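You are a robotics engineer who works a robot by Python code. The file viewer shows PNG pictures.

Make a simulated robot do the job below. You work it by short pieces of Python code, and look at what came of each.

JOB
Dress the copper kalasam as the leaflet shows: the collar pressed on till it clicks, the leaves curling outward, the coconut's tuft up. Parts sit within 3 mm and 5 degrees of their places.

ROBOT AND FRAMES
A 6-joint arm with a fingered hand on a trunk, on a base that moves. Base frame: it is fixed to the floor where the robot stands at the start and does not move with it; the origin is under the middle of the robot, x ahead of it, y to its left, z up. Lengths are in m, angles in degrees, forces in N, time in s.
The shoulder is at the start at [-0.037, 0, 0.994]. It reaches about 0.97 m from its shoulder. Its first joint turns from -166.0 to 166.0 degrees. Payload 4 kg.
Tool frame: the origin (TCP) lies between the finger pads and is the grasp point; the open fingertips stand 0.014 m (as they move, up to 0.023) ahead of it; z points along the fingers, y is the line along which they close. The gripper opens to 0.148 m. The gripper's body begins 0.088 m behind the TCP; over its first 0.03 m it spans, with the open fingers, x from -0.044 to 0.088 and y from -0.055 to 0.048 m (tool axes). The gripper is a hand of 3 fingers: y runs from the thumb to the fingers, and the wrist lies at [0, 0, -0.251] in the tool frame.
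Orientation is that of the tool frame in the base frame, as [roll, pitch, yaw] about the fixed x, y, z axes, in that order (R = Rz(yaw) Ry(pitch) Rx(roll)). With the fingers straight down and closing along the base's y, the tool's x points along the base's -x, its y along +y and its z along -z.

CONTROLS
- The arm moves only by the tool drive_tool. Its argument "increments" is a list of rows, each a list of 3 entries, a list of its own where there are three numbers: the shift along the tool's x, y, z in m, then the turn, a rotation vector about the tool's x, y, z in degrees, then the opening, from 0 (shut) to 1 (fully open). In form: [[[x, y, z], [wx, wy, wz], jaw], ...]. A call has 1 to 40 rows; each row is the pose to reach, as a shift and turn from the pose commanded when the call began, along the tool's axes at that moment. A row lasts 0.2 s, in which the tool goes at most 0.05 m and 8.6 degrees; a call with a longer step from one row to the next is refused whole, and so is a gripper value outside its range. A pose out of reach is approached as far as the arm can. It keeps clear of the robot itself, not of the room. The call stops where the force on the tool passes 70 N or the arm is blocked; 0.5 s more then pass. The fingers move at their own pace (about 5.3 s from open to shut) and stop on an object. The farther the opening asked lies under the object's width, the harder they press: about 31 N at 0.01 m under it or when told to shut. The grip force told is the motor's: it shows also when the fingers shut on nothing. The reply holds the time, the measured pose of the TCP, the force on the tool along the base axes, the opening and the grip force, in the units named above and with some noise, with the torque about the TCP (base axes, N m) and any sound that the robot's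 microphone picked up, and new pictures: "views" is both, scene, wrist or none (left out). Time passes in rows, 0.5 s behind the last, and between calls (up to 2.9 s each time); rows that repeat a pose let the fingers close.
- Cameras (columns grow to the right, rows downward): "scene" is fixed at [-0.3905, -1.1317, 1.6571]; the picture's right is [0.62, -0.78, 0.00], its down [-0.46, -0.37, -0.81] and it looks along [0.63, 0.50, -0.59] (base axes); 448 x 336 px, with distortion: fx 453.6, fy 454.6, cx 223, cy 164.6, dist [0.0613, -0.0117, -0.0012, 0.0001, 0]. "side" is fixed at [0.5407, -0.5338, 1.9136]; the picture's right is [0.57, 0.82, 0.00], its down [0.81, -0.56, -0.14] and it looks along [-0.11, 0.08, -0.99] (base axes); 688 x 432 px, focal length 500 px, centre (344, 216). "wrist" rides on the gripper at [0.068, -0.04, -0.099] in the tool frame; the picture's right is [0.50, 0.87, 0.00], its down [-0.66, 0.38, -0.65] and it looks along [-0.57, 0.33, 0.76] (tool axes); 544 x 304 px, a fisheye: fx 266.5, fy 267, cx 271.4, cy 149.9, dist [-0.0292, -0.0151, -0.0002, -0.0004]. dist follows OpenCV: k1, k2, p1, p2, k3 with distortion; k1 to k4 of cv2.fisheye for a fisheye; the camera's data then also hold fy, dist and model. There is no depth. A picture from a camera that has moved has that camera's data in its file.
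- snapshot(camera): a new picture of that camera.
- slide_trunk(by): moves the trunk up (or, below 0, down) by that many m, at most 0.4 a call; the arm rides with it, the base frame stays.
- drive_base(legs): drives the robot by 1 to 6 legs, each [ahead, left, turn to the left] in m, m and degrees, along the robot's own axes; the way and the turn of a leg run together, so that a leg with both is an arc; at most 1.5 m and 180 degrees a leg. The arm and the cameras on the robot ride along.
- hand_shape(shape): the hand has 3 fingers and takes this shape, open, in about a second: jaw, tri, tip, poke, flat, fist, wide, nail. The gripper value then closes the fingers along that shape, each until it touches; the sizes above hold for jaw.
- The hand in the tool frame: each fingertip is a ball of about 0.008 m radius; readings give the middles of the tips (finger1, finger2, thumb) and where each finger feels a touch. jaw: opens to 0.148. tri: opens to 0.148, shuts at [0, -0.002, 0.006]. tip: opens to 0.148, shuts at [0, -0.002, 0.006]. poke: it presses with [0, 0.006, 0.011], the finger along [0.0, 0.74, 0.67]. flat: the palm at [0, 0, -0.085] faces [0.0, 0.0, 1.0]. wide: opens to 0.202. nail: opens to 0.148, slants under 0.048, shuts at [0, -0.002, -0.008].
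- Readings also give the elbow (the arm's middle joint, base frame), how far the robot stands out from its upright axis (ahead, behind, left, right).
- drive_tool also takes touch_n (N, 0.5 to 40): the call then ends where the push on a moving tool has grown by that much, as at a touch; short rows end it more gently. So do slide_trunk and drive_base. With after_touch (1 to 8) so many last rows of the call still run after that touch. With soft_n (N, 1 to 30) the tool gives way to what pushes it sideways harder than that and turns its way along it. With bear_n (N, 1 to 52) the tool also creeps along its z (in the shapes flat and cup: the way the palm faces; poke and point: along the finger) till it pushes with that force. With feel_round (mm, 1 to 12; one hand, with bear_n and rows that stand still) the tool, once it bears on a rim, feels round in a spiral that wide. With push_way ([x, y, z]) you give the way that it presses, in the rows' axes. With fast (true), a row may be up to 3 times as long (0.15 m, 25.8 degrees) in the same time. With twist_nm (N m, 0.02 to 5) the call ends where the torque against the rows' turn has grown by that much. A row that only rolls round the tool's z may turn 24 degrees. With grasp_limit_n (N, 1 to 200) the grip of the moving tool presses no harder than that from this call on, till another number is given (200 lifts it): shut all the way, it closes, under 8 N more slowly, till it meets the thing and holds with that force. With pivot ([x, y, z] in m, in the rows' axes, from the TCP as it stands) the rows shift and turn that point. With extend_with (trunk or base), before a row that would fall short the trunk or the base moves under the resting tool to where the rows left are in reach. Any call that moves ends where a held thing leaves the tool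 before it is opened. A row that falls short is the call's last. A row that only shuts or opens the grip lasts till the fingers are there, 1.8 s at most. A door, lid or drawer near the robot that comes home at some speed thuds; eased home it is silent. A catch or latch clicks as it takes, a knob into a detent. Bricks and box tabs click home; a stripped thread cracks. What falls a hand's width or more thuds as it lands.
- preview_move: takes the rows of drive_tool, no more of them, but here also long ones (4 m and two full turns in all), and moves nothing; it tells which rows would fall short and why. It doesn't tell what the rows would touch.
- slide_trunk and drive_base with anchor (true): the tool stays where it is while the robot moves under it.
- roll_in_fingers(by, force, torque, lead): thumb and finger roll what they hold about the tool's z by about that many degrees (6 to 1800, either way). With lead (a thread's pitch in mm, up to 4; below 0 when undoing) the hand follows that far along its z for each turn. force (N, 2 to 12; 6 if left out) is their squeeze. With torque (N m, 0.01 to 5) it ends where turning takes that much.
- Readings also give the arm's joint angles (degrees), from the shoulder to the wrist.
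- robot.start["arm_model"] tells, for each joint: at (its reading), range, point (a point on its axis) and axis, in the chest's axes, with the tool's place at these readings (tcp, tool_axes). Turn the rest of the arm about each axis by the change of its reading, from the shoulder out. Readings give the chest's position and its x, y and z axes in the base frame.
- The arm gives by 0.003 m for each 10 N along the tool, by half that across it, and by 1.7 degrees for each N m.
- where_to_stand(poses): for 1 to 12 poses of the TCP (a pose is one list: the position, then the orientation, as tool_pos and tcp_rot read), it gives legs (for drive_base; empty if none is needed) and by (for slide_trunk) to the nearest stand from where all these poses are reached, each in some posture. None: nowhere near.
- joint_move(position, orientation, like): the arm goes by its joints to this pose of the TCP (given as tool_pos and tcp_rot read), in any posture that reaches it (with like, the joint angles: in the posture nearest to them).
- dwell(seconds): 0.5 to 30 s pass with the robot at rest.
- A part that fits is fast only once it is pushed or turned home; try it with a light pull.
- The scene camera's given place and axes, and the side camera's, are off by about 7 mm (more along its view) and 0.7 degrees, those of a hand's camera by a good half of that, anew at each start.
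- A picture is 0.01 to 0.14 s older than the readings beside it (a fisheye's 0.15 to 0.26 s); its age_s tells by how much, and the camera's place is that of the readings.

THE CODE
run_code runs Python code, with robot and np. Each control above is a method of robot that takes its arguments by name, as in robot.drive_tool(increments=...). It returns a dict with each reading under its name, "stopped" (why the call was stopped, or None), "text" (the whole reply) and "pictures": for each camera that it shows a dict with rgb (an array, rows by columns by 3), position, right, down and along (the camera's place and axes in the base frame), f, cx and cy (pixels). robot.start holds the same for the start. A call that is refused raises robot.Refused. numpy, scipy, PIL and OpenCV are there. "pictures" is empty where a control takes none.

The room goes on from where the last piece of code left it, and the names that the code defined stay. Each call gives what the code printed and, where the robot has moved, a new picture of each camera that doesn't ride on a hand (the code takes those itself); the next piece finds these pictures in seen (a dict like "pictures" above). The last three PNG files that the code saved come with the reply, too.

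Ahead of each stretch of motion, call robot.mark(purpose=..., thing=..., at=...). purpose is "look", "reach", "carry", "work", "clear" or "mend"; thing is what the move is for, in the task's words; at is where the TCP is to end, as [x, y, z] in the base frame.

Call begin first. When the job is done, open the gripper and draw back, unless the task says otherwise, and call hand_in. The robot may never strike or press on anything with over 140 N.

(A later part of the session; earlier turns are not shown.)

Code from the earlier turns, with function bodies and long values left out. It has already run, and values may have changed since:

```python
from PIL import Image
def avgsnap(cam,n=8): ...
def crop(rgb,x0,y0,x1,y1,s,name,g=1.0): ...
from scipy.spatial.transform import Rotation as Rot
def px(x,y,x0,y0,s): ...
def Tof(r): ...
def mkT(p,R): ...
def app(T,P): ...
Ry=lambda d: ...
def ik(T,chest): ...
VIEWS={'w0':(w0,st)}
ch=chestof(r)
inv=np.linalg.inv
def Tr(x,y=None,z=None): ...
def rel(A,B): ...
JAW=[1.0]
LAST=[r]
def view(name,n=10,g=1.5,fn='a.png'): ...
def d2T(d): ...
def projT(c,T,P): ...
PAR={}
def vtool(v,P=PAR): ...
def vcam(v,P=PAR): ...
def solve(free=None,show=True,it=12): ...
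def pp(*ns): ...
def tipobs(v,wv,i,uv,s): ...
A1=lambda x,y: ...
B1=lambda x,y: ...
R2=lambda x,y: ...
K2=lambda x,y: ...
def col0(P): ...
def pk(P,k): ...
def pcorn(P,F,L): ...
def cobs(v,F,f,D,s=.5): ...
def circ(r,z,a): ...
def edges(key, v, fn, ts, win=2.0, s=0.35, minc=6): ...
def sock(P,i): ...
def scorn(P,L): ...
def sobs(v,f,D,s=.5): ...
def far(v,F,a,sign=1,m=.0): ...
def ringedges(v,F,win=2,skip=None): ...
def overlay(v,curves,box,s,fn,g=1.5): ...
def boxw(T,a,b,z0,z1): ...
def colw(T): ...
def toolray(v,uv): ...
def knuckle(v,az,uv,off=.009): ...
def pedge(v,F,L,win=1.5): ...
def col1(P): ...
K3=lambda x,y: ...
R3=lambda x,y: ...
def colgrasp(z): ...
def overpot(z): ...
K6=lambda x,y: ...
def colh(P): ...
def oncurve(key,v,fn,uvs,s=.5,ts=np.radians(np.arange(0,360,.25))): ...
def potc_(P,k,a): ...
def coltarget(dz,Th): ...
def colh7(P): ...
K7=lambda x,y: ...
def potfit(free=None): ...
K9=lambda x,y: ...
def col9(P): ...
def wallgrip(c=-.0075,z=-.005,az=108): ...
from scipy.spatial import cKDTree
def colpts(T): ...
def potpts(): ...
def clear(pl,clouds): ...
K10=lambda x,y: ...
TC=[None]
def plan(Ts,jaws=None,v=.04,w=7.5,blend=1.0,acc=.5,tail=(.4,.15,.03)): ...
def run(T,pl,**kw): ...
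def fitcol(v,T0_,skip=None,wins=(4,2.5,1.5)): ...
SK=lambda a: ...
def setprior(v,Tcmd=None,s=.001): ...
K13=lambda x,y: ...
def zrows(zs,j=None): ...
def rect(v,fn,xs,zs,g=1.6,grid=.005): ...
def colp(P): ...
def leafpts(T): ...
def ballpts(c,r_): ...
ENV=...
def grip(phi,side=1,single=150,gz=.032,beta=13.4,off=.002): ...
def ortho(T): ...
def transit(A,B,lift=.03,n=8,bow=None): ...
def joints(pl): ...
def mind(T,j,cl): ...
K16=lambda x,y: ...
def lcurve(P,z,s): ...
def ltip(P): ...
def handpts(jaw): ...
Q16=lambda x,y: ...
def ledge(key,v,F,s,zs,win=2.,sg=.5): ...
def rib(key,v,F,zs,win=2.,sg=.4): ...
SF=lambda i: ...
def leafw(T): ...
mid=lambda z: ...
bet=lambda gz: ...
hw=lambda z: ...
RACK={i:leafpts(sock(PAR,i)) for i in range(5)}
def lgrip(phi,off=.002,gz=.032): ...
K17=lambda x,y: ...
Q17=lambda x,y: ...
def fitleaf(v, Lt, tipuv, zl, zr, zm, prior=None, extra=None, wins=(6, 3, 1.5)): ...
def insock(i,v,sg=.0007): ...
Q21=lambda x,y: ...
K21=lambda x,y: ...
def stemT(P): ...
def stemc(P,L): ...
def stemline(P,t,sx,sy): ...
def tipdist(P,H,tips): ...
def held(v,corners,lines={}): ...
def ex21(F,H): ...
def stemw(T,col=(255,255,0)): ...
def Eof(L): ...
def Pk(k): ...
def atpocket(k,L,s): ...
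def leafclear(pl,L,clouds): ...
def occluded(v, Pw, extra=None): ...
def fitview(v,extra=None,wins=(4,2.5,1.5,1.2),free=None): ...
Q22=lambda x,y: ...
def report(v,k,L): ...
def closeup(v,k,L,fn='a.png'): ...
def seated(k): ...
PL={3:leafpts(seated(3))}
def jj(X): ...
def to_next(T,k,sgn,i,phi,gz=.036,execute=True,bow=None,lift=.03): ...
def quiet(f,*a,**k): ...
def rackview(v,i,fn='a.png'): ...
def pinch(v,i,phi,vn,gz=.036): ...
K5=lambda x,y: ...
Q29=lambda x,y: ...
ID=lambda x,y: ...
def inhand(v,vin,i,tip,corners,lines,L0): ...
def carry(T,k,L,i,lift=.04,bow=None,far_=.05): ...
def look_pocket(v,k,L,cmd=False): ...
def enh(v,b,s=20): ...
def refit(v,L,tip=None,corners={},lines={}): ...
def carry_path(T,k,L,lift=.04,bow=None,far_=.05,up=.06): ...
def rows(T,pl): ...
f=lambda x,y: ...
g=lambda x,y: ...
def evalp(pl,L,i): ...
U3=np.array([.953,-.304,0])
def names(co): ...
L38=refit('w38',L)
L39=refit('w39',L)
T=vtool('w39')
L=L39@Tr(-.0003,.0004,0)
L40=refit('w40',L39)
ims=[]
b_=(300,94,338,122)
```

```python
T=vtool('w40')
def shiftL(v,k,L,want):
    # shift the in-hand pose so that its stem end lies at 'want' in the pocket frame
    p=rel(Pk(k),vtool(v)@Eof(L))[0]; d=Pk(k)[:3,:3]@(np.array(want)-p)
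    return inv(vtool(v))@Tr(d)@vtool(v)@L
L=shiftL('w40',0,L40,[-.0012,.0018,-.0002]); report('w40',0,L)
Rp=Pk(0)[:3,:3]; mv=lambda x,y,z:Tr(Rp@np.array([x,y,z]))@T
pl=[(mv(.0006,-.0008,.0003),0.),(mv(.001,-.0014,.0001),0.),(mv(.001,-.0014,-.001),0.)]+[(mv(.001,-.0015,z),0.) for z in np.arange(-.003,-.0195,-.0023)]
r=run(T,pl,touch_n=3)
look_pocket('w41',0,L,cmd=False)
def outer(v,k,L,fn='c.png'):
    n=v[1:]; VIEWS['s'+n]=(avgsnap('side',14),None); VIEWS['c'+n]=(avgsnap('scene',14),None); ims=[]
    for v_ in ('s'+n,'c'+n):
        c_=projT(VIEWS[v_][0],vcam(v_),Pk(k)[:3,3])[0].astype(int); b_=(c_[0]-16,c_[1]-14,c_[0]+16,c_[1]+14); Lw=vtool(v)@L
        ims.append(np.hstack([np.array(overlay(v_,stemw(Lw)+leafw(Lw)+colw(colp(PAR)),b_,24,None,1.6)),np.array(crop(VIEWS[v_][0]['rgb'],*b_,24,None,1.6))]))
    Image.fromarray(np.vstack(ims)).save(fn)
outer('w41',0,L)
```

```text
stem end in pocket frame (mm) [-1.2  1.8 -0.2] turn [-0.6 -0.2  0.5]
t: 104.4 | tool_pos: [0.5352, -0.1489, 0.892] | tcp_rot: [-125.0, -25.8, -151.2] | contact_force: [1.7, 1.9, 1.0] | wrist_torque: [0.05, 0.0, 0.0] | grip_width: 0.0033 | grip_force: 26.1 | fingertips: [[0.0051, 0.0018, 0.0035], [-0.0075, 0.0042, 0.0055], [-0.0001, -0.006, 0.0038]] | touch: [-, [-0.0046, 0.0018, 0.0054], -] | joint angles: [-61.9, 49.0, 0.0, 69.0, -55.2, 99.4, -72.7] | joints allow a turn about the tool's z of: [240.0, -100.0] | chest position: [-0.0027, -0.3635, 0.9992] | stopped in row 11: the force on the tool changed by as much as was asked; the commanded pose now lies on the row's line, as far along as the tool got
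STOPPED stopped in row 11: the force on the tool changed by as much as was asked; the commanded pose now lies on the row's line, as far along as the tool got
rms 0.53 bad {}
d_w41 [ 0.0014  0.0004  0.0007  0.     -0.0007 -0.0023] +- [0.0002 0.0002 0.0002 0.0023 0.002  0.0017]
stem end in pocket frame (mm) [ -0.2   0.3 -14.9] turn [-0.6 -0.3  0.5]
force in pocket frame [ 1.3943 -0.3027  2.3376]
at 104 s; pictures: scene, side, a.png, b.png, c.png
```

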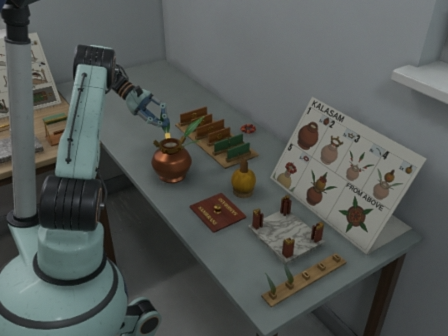

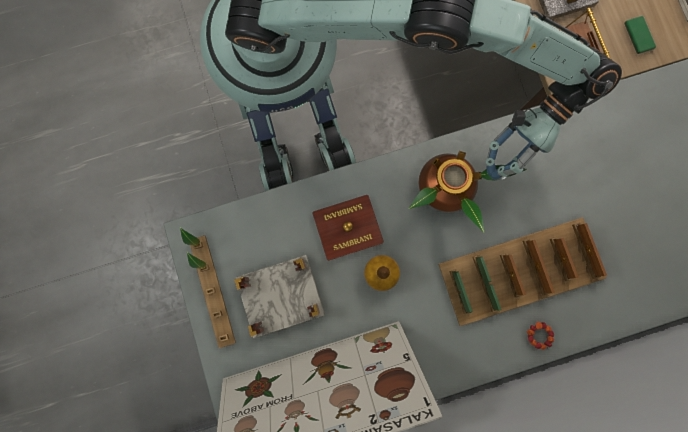

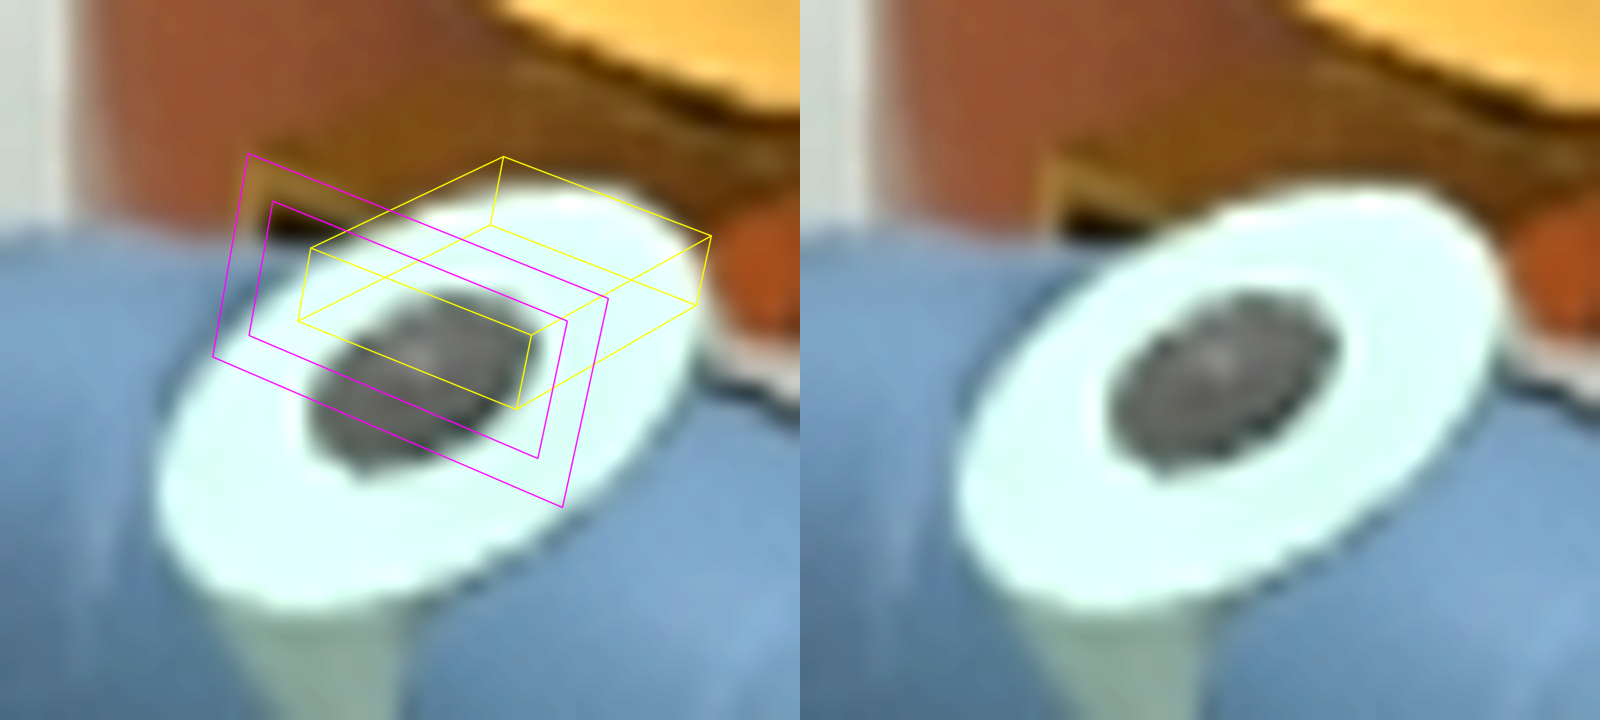

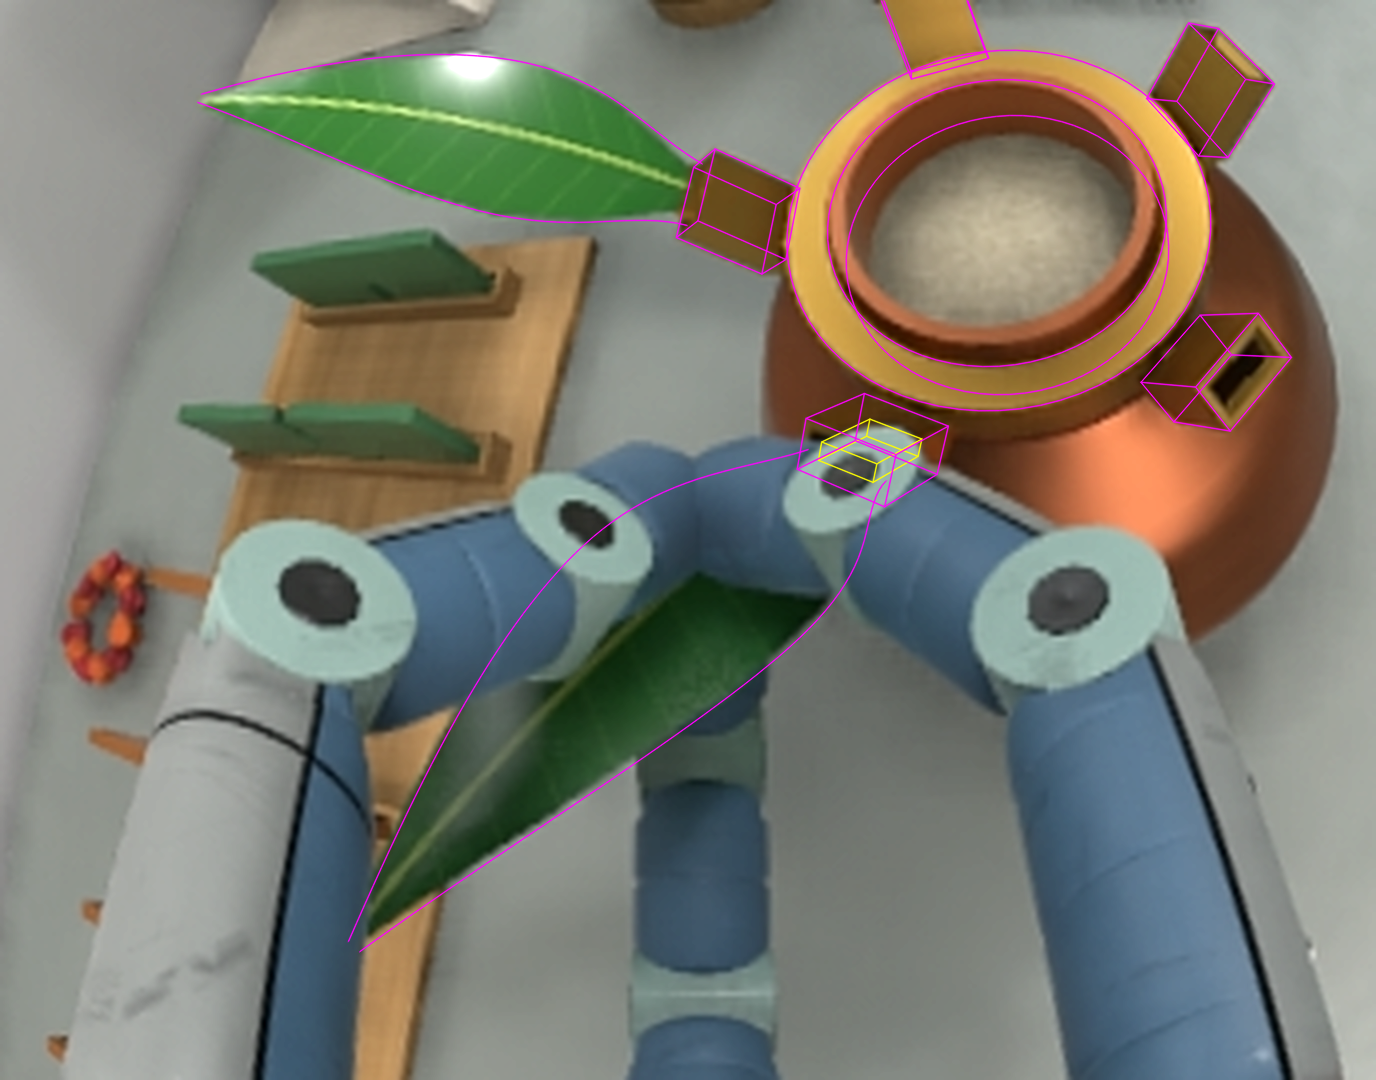

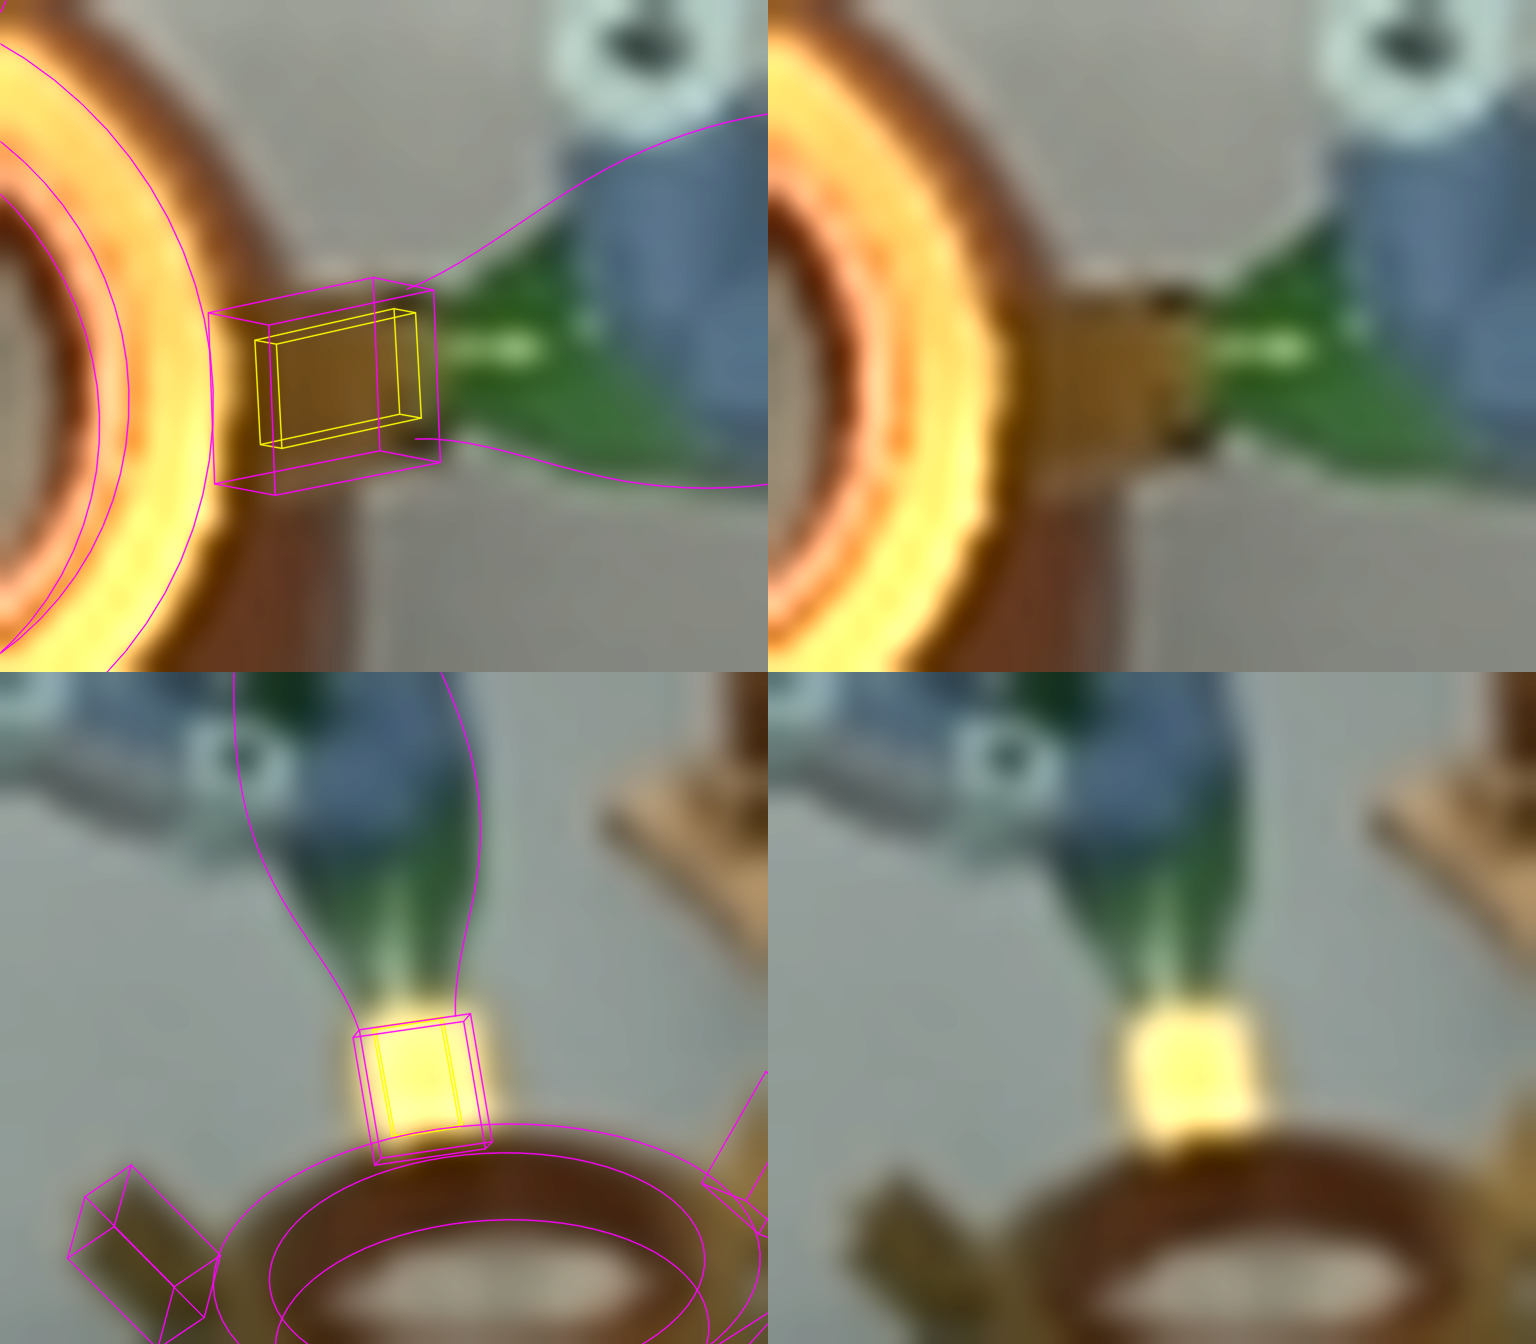

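```python
T=vtool('w41'); PL[0]=leafpts(seated(0))
robot.mark(purpose='clear',thing='leaf',at=list((T@Tr(0,0,-.065))[:3,3]))
r=run(T,[(T,.17),(T,.17)])
view('w42',12,fn=None); setprior('w42',T,.001); fitview('w42',np.concatenate(list(PL.values())))
overlay('w42',sum([leafw(seated(m)) for m in PL],[])+colw(colp(PAR)),(100,0,444,270),4,'b.png')
T=vtool('w42')
def next_path(T,k,sgn,i,phi,gz=.036,bow=None,lift=.06,back=.095):
    side=sgn*Pk(k)[:3,1]; Gl=sock(PAR,i)@lgrip(phi,.004,gz)
    out1=Tr(side*.009)@T@Tr(0,0,-.03); out2=Tr(side*.02+[0,0,.015])@T@Tr(0,0,-.065)
    Ts=[T,out1]+transit(out2,Gl@Tr(0,0,-back),lift,bow=bow)+[Gl@Tr(0,0,-.035)]
    pl=plan(Ts,[.17]*len(Ts),v=.038,w=8.45,acc=.35,tail=(.45,.18,.05,.01)); joints(pl)
    clear(pl,{'placed':np.concatenate(list(PL.values())),'posts':ENV['posts'],'coco':ENV['coco'],'rack':np.concatenate([RACK[m] for m in range(i+1)])})
    print(robot.preview_move(increments=rows(T,pl[::2]+[(Gl,.17)]))['text'].split('\n')[0])
    return pl,Gl
pl,Gl=next_path(T,0,1,1,30,bow=-.08*U3,lift=.075)
```

```text
t: 105.7 | tool_pos: [0.5351, -0.1492, 0.8919] | tcp_rot: [-125.0, -25.8, -151.2] | contact_force: [-0.4, 0.3, -0.2] | mean force: [0.26, 0.28, 0.3] | wrist_torque: [-0.04, 0.0, 0.01] | grip_width: 0.0254 | grip_force: 0.0 | fingertips: [[0.018, 0.0102, 0.0065], [-0.018, 0.0096, 0.006], [0.0006, -0.0196, 0.0061]] | joint angles: [-61.9, 49.0, 0.0, 69.0, -55.2, 99.5, -72.7] | joints allow a turn about the tool's z of: [240.0, -100.0] | chest position: [-0.0028, -0.3636, 0.9993]
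rms 0.5 bad {}
d_w42 [ 0.0014  0.0005  0.0007  0.0001 -0.0008 -0.0011] +- [0.0001 0.0002 0.0002 0.0018 0.0015 0.0014]
rows 40 min [-68.   7.   0.  60. -55.  71. -75.] max [ 56.  51.   0. 107.  39. 111.  41.] step [6. 4. 0. 5. 5. 4. 7.] reach 0.662
placed [5, 9, 27, 41, 44, 49, 58, 69, 88, 89, 83, 81, 81, 87, 100, 120, 135, 145, 152, 164, 181, 202, 225, 249, 268, 291, 315, 341, 369, 388, 407, 426, 446, 467, 482, 473, 465, 462, 462, 461]
posts [426, 445, 472, 479, 459, 435, 413, 393, 374, 358, 338, 320, 300, 281, 262, 245, 231, 219, 209, 202, 200, 200, 188, 177, 170, 168, 153, 136, 124, 117, 116, 116, 120, 123, 121, 99, 86, 81, 80, 79]
coco [280, 301, 331, 339, 323, 305, 291, 279, 267, 254, 240, 226, 213, 204, 199, 199, 204, 214, 220, 224, 222, 225, 231, 241, 255, 272, 292, 309, 326, 342, 353, 364, 377, 391, 399, 383, 372, 368, 367, 366]
rack [639, 655, 678, 681, 659, 634, 605, 579, 553, 528, 504, 481, 458, 436, 413, 387, 360, 333, 306, 280, 253, 227, 203, 179, 158, 138, 120, 101, 83, 67, 53, 37, 30, 34, 33, 18, 10, 8, 8, 7]
every row is in reach
at 106 s; pictures: scene, side, b.png
```

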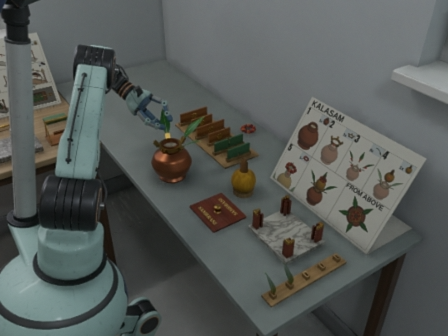

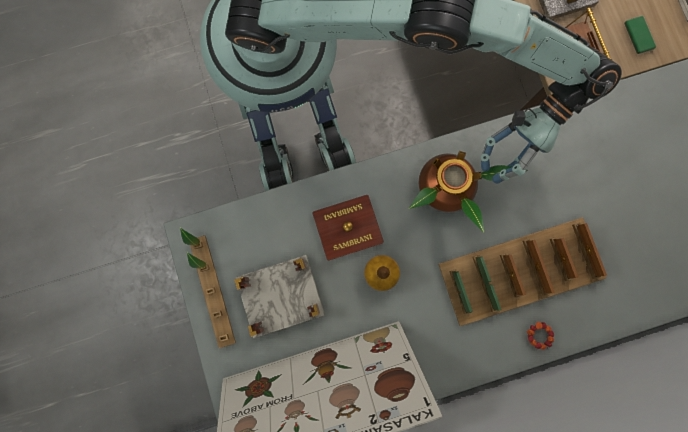

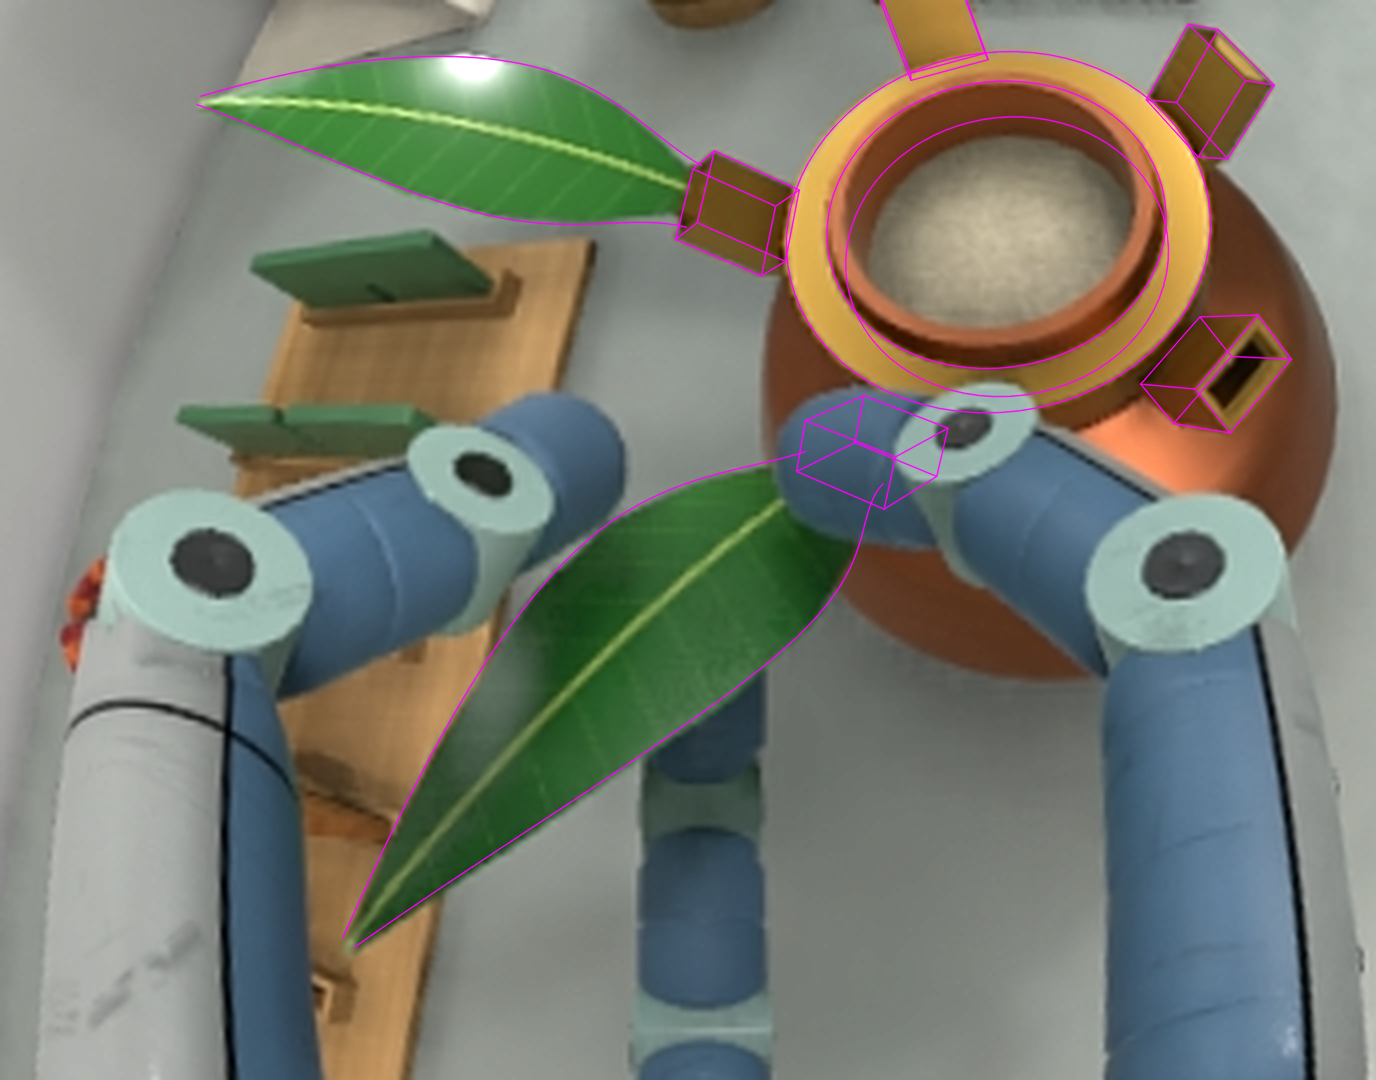

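```python
for k in (1,2):
    oth=np.concatenate([leafpts(seated(m)) for m in range(5) if m!=k])
    for phi in (-45,-30,-15,0,10,20,30,38,45):
        Lx=inv(lgrip(phi,.003,.036)); B=atpocket(k,Lx,-.0153); q0=ik(B,ch)[0]; q1=ik(atpocket(k,Lx,.04),ch)[0]
        hp,rad=handpts(.17); d_=(cKDTree(oth).query(app(B,hp))[0]-rad).min()
        G_=sock(PAR,1)@lgrip(phi,.003,.036); dn=(cKDTree(RACK[0]).query(app(G_,hp))[0]-rad).min(); do=(cKDTree(RACK[1]).query(app(G_,hp))[0]-rad).min()
        uv=projT(VIEWS['w42'][0],vcam('w42'),app(vtool('w42')@Lx,stemc(PAR,[(-1,-1),(-1,1)])))
        print(k,phi,q0.round(0),q1.round(0),'placed %.0f next %.1f own %.1f'%(d_*1e3,dn*1e3,do*1e3),uv.round(0).tolist())
```

```text
1 -45 [ -61.   53.    0.   63.  -38.  117. -115.] [ -65.   51.    0.   61.  -36.  123. -115.] placed 16 next 3.5 own 5.8 [[215.0, 114.0], [227.0, 108.0]]
1 -30 [ -65.   44.    0.   79.  -43.  102. -111.] [ -69.   42.    0.   75.  -41.  108. -112.] placed 32 next 0.5 own 5.5 [[231.0, 107.0], [244.0, 103.0]]
1 -15 [ -68.   35.    0.   93.  -50.   89. -106.] [ -73.   33.    0.   90.  -48.   95. -107.] placed 44 next -2.9 own 5.4 [[249.0, 102.0], [263.0, 100.0]]
1 0 [-71.  28.   0. 107. -61.  77. -97.] [ -76.   26.    0.  104.  -57.   83. -101.] placed 46 next -2.8 own 5.4 [[267.0, 100.0], [281.0, 100.0]]
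1 10 [-72.  24.   0. 117. -70.  70. -90.] [-77.  21.   0. 113. -65.  75. -95.] placed 41 next -2.9 own 5.4 [[280.0, 100.0], [294.0, 101.0]]
1 20 [-72.  20.   0. 125. -82.  64. -81.] [-78.  17.   0. 122. -75.  69. -87.] placed 35 next -1.9 own 5.4 [[292.0, 101.0], [306.0, 103.0]]
1 30 [-72.  18.   0. 133. -96.  61. -69.] [-78.  13.   0. 130. -87.  65. -77.] placed 30 next 0.8 own 5.5 [[305.0, 103.0], [318.0, 107.0]]
1 38 [ -70.   16.    0.  140. -109.   61.  -59.] [-77.  12.   0. 137. -99.  62. -69.] placed 23 next 2.5 own 5.7 [[314.0, 106.0], [327.0, 111.0]]
1 45 [ -68.   16.    0.  144. -122.   63.  -50.] [ -76.   11.    0.  142. -110.   62.  -60.] placed 16 next 3.8 own 5.8 [[322.0, 109.0], [334.0, 114.0]]
2 -45 [ -71.   20.    0.  137.  -88.   74. -111.] [ -76.   11.    0.  141.  -82.   76. -116.] placed 16 next 3.5 own 5.8 [[215.0, 114.0], [227.0, 108.0]]
2 -30 [ -66.   10.    0.  146. -103.   60. -108.] [ -72.   -1.    0.  150.  -93.   62. -116.] placed 32 next 0.5 own 5.5 [[231.0, 107.0], [244.0, 103.0]]
2 -15 [ -56.    1.    0.  153. -125.   45. -100.] [ -61.  -12.    0.  156. -110.   43. -115.] placed 44 next -2.9 own 5.4 [[249.0, 102.0], [263.0, 100.0]]
2 0 [ -40.   -5.    0.  155. -168.   31.  -75.] [ -42.  -19.    0.  158. -155.   20.  -87.] placed 46 next -2.8 own 5.4 [[267.0, 100.0], [281.0, 100.0]]
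2 10 [-28.  -5.   0. 154. 152.  30. -46.] [-27. -19.   0. 157. 137.  21. -30.] placed 41 next -2.9 own 5.4 [[280.0, 100.0], [294.0, 101.0]]
2 20 [-18.  -2.   0. 151. 121.  38. -26.] [-15. -15.   0. 154. 106.  36.  -9.] placed 35 next -1.9 own 5.4 [[292.0, 101.0], [306.0, 103.0]]
2 30 [-10.   3.   0. 146. 102.  48. -16.] [ -7.  -8.   0. 150.  92.  49.  -4.] placed 30 next 0.8 own 5.5 [[305.0, 103.0], [318.0, 107.0]]
2 38 [ -6.   8.   0. 142.  92.  56. -11.] [ -3.  -3.   0. 146.  84.  58.  -3.] placed 23 next 2.5 own 5.7 [[314.0, 106.0], [327.0, 111.0]]
2 45 [ -4.  12.   0. 137.  85.  62.  -8.] [ -1.   2.   0. 141.  79.  65.  -2.] placed 16 next 3.8 own 5.8 [[322.0, 109.0], [334.0, 114.0]]
at 106 s; pictures: none, as the robot has not moved
```

```python
pl,Gl=next_path(T,0,1,1,32,bow=-.07*U3,lift=.055); print(len(pl))
robot.mark(purpose='reach',thing='leaf',at=list(Gl[:3,3]))
r=run(T,pl)
rackview('w43',1)
```

```text
rows 40 min [-67.  11.   0.  60. -55.  74. -75.] max [ 56.  51.   0. 105.  40. 111.  41.] step [6. 4. 0. 5. 5. 4. 7.] reach 0.662
placed [5, 9, 27, 40, 41, 43, 49, 58, 76, 76, 67, 63, 61, 67, 82, 102, 113, 127, 137, 151, 171, 194, 219, 239, 261, 285, 312, 340, 369, 389, 409, 429, 450, 472, 487, 477, 469, 466, 465, 465]
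posts [426, 445, 471, 478, 458, 433, 409, 387, 367, 349, 329, 309, 287, 266, 246, 228, 210, 196, 186, 179, 177, 178, 167, 158, 152, 152, 137, 121, 111, 106, 108, 110, 117, 123, 122, 100, 87, 82, 81, 80]
coco [280, 301, 331, 339, 321, 302, 286, 272, 260, 244, 228, 213, 197, 186, 179, 178, 183, 193, 195, 202, 204, 208, 216, 227, 244, 264, 284, 302, 321, 338, 351, 363, 377, 392, 401, 385, 374, 369, 368, 368]
rack [639, 655, 678, 681, 658, 633, 604, 577, 550, 524, 500, 476, 453, 430, 407, 381, 353, 325, 298, 269, 242, 216, 191, 167, 145, 125, 107, 89, 72, 57, 45, 29, 26, 33, 34, 19, 11, 9, 8, 8]
every row is in reach
40
t: 114.0 | tool_pos: [0.3096, -0.7989, 0.8261] | tcp_rot: [-145.5, 2.2, -42.7] | contact_force: [-0.4, -0.1, -0.9] | wrist_torque: [0.02, 0.02, -0.02] | grip_width: 0.0254 | grip_force: 0.0 | fingertips: [[0.018, 0.0102, 0.0065], [-0.018, 0.0096, 0.006], [-0.0001, -0.021, 0.0061]] | joint angles: [53.3, 37.0, 0.0, 88.0, 39.3, 74.1, 41.0] | joints allow a turn about the tool's z of: [130.0, -210.0] | chest position: [-0.0028, -0.3636, 0.9993]
[-0.0005 -0.0032 -0.005 ]
rms 0.58 bad {}
rms 0.58 bad {}
d_w43 [ 0.      0.      0.0007 -0.0028 -0.0003 -0.0014] +- [0.0003 0.0001 0.0003 0.0013 0.0018 0.0015]
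at 114 s; pictures: scene, side, a.png
```

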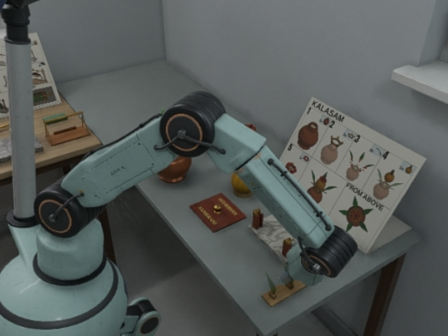

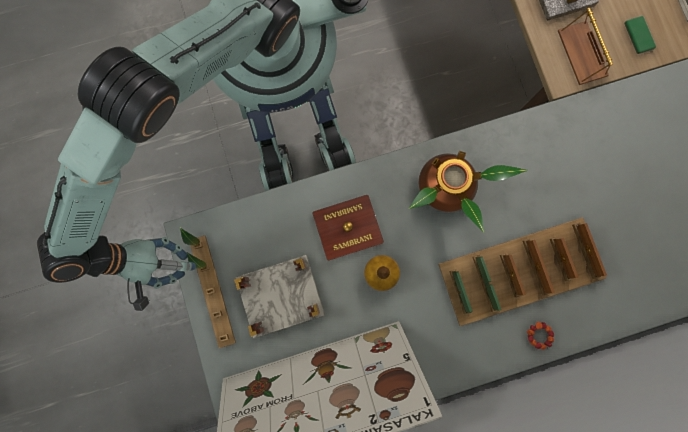

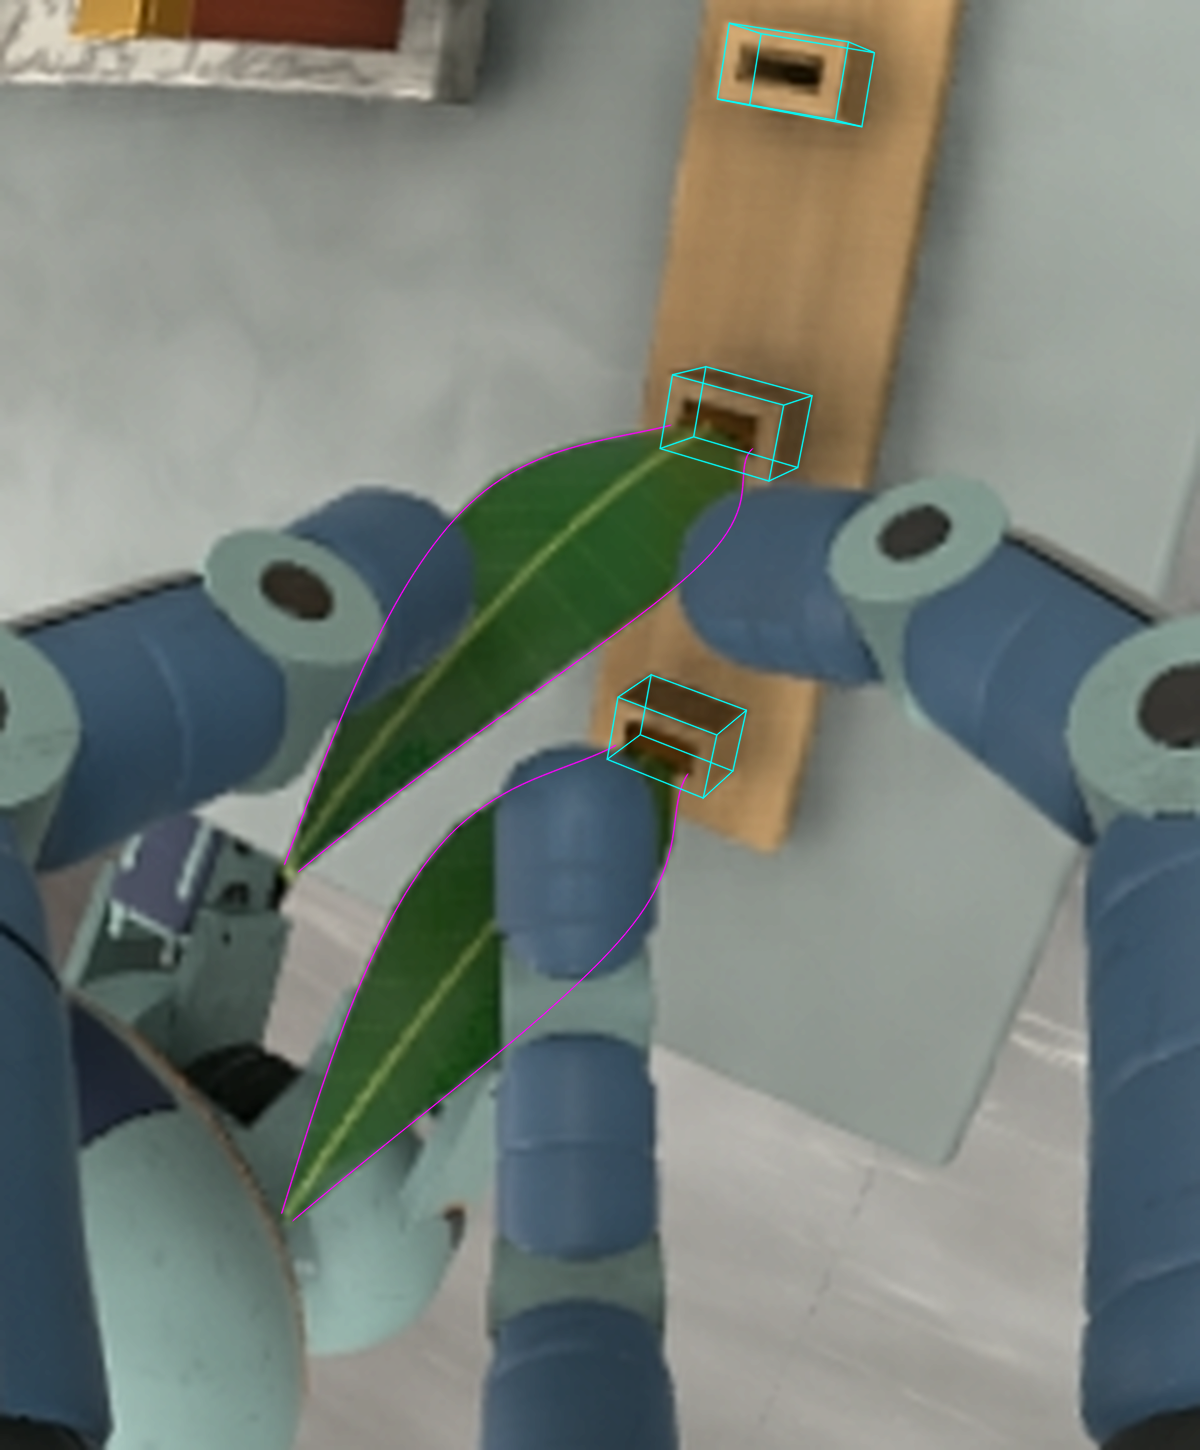

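```python
import re,json
from scipy.optimize import least_squares as _ls
def cmdpose(n=24):
    rg=np.random.default_rng(1); T0_=Tof(LAST[0]); D=[]
    for _ in range(n):
        d=rg.uniform(-.05,.05,3); a=rg.uniform(-8,8,3)
        t=robot.preview_move(increments=[[d.tolist(),a.tolist(),float(JAW[0])]])['text']
        if not t.startswith('every'): continue
        D.append((mkT(d,Rot.from_rotvec(np.radians(a)).as_matrix()),np.array(json.loads(re.search(r'\[\[.*\]\]',t).group(0)))))
    tips=np.array(LAST[0]['fingertips'])
    s=_ls(lambda x:np.concatenate([(app(T0_@d2T(x)@M,tips)-P).ravel() for M,P in D])*1e3,np.zeros(6))
    print('n',len(D),'rms',np.sqrt(np.mean(s.fun**2)).round(2),'cmd-reading (tool axes)',(s.x[:3]*1e3).round(2),np.degrees(s.x[3:]).round(2))
    return T0_@d2T(s.x)
Cm=cmdpose(); print(rel(Tof(LAST[0]),vtool('w43')),rel(TC[0],Cm))
```

```text
n 24 rms 0.37 cmd-reading (tool axes) [-0.01 -1.04 -0.02] [-0.07  0.18 -0.2 ]
(array([-0.0009, -0.0005, -0.0007]), array([-0.213 , -0.1042, -0.293 ])) (array([-0.    , -0.004 , -0.0044]), array([-0.3237,  0.3317, -0.0615]))
at 114 s; pictures: scene, side
```

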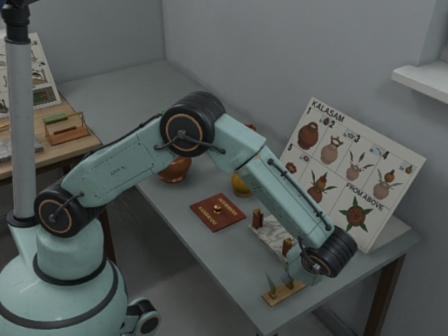

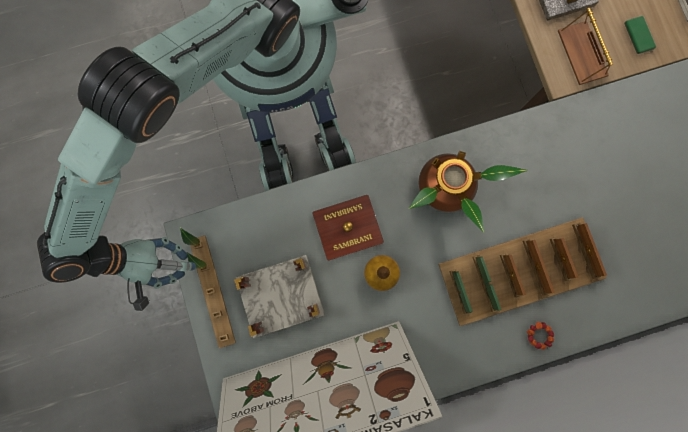

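```python
robot.mark(purpose='reach',thing='leaf',at=list((sock(PAR,1)@lgrip(33,.003,.036))[:3,3]))
r=pinch('w43',1,33,'w44')
crop(VIEWS['w44'][0]['rgb'],275,0,375,210,7,'b.png',1.3);
```

```text
own [6, 6, 8, 6, 6, 6]
next [17, 14, 9, 4, 2, 1]
t: 116.8 | tool_pos: [0.3224, -0.7822, 0.7901] | tcp_rot: [-144.3, 2.5, -42.6] | contact_force: [-1.8, 0.0, 0.2] | mean force: [-1.14, 0.11, 0.32] | wrist_torque: [0.01, 0.09, -0.01] | grip_width: 0.006 | grip_force: 31.3 | fingertips: [[0.0046, 0.0005, 0.0028], [-0.0074, 0.0047, 0.0053], [-0.0001, -0.0077, 0.0042]] | touch: [-, [-0.0033, 0.0015, 0.0047], [-0.0013, -0.0045, 0.004]] | joint angles: [51.2, 39.6, 0.0, 90.4, 41.8, 70.4, 38.9] | joints allow a turn about the tool's z of: [130.0, -210.0] | chest position: [-0.0029, -0.3636, 0.9992]
at 117 s; pictures: scene, side, a.png, b.png
```

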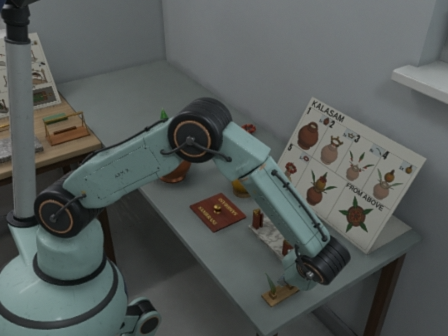

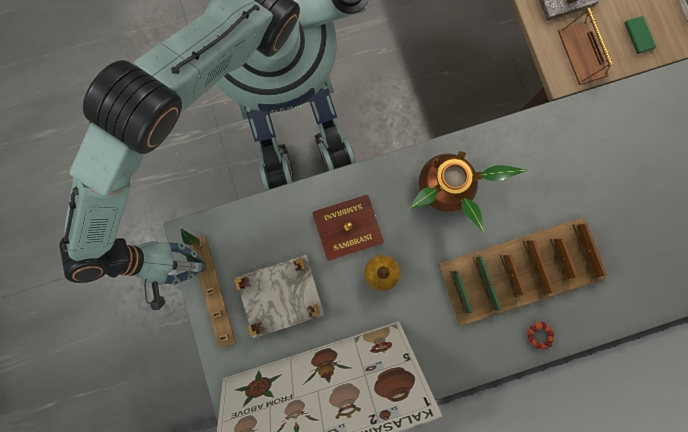

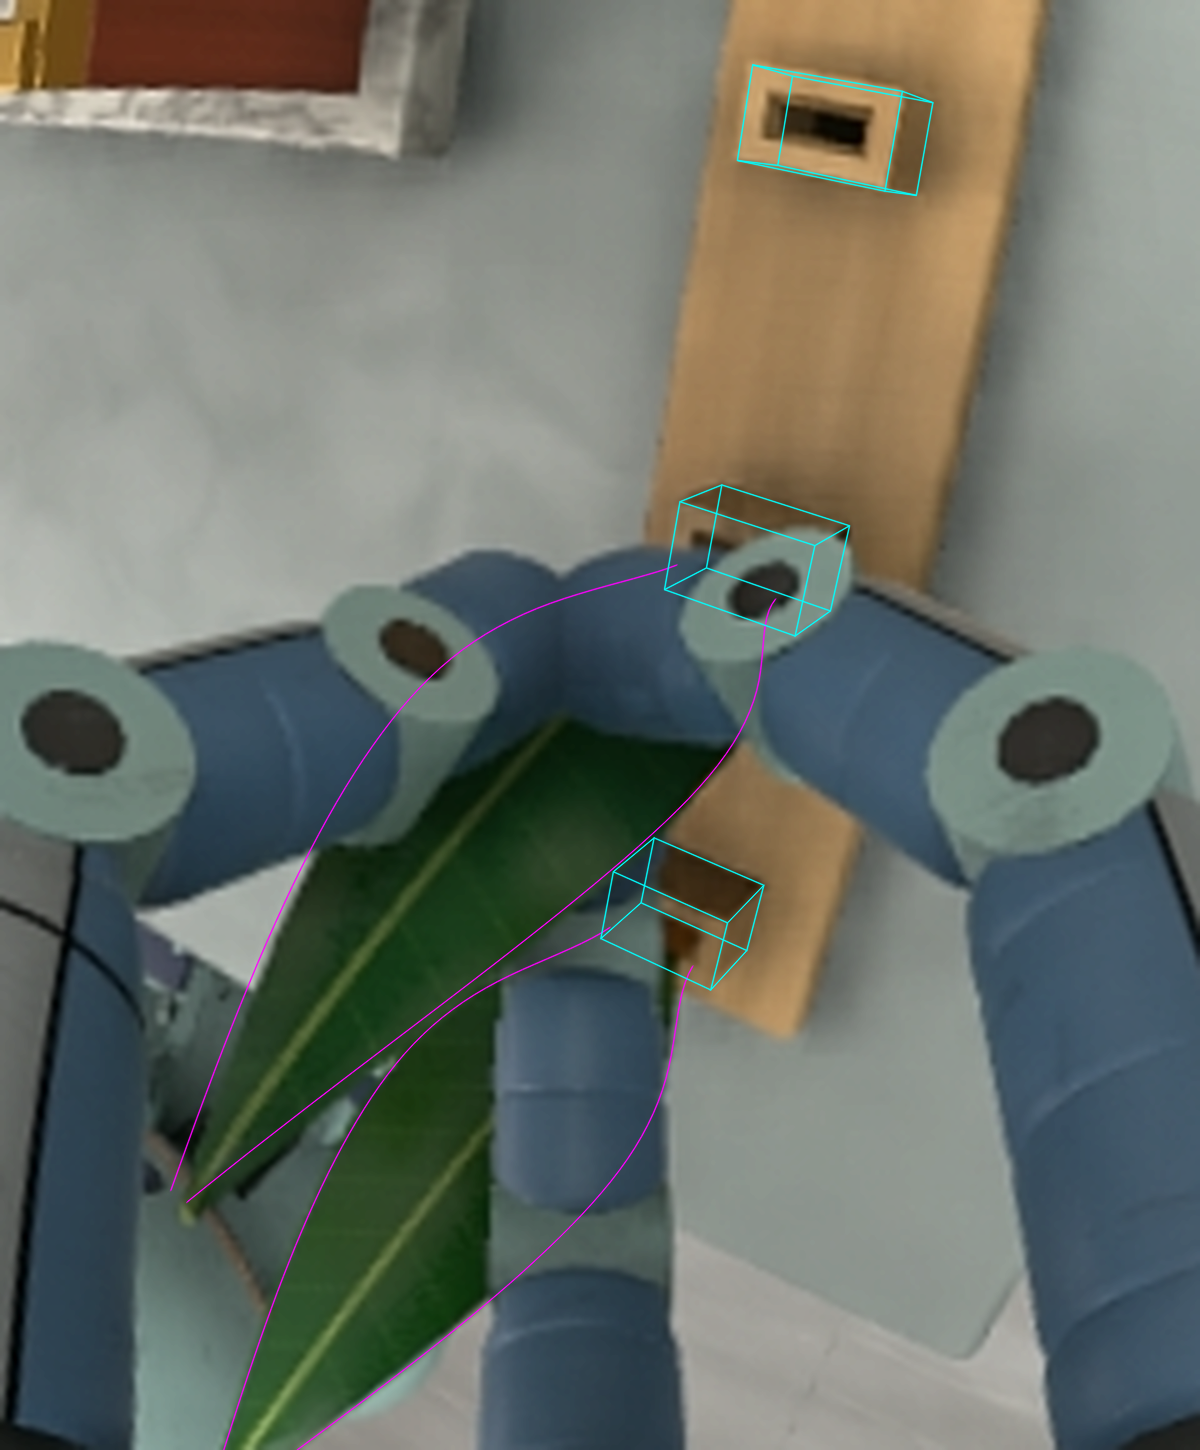

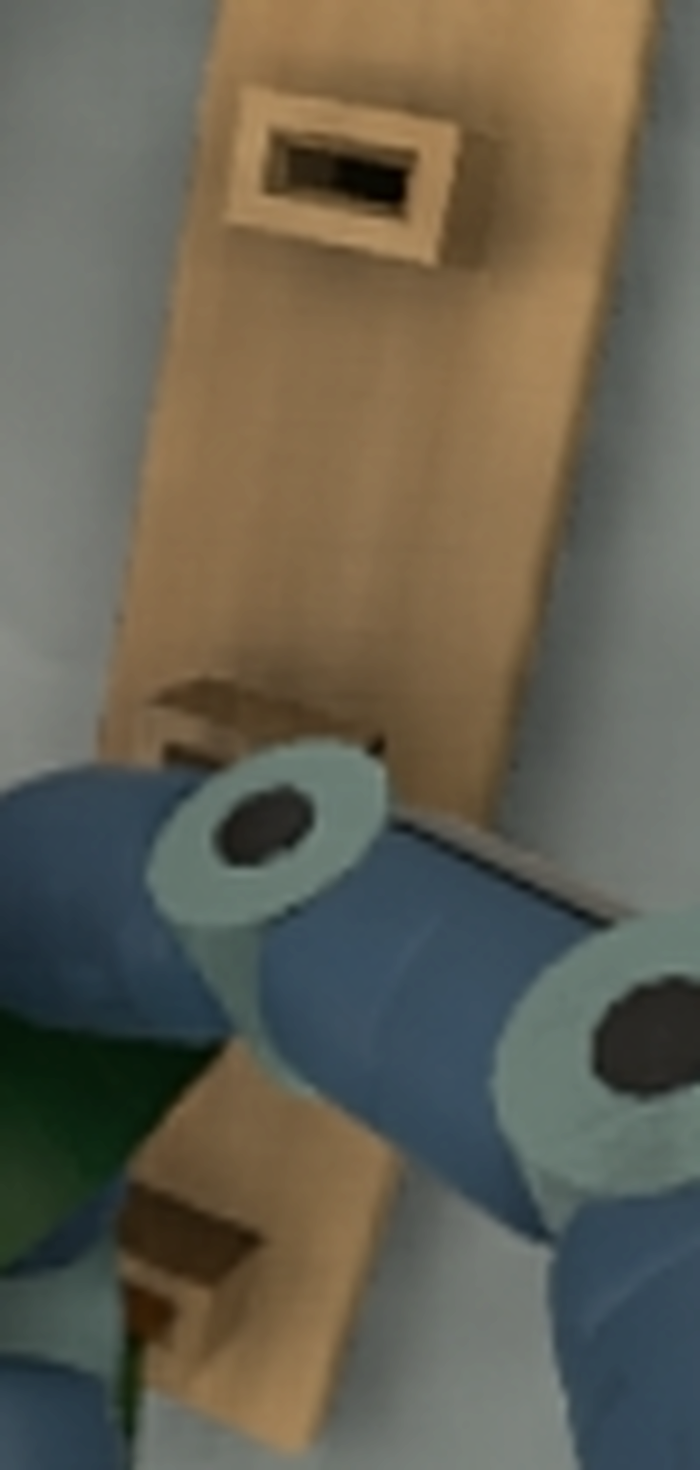

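```python
sobs('w44',lambda x,y:px(x,y,275,0,7),{(2,-1,-1,0):(241,86),(2,-1,1,0):(459,123),(2,1,1,0):(438,266),(2,1,-1,0):(224,221),(2,-1,1,1):(502,138),(2,1,1,1):(482,270),(1,-1,-1,0):(146,702),(1,-1,-1,1):(205,677),(1,-1,1,1):(386,732),(0,-1,1,1):(268,1241),(0,-1,1,0):(212,1290),(0,1,1,0):(192,1385)})
solve(['d_w44']); pp('d_w44')
T=TC[0]; Lx=inv(lgrip(33,.003,.036))
robot.mark(purpose='carry',thing='leaf',at=list(atpocket(1,Lx,-.0153)[:3,3]))
r=run(T,plan([T,Tr(0,0,.027)@T],v=.012,acc=.35))
view('w45',14,fn=None); setprior('w45',TC[0],.001)
L0=inv(vtool('w44'))@sock(PAR,1)@mkT([0,0,.0007],Ry(1.5)); Lw=vtool('w45')@L0
overlay('w45',leafw(Lw)+stemw(Lw),(170,70,380,260),6,'a.png')
b_=(294,94,328,120)
Image.fromarray(np.hstack([np.array(overlay('w45',stemw(Lw),b_,24,None,1.5)),np.array(crop(VIEWS['w45'][0]['rgb'],*b_,24,None,1.5))])).save('b.png')
```

```text
rms 0.67 bad {}
d_w44 [ 0.0001  0.0003  0.0003 -0.0002 -0.0001  0.0009] +- [0.0002 0.0002 0.0003 0.002  0.0019 0.0015]
t: 118.2 | tool_pos: [0.323, -0.7842, 0.8186] | tcp_rot: [-144.3, 2.2, -42.6] | contact_force: [-0.2, 0.5, -1.0] | wrist_torque: [-0.04, 0.0, 0.0] | grip_width: 0.006 | grip_force: 30.7 | fingertips: [[0.0051, 0.0, 0.0028], [-0.0062, 0.0058, 0.005], [-0.0001, -0.0077, 0.0042]] | touch: [-, [-0.0031, 0.0024, 0.0046], -] | joint angles: [51.8, 37.0, 0.0, 90.1, 41.0, 72.8, 40.4] | joints allow a turn about the tool's z of: [130.0, -210.0] | chest position: [-0.0028, -0.3636, 0.9993]
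at 118 s; pictures: scene, side, a.png, b.png
```

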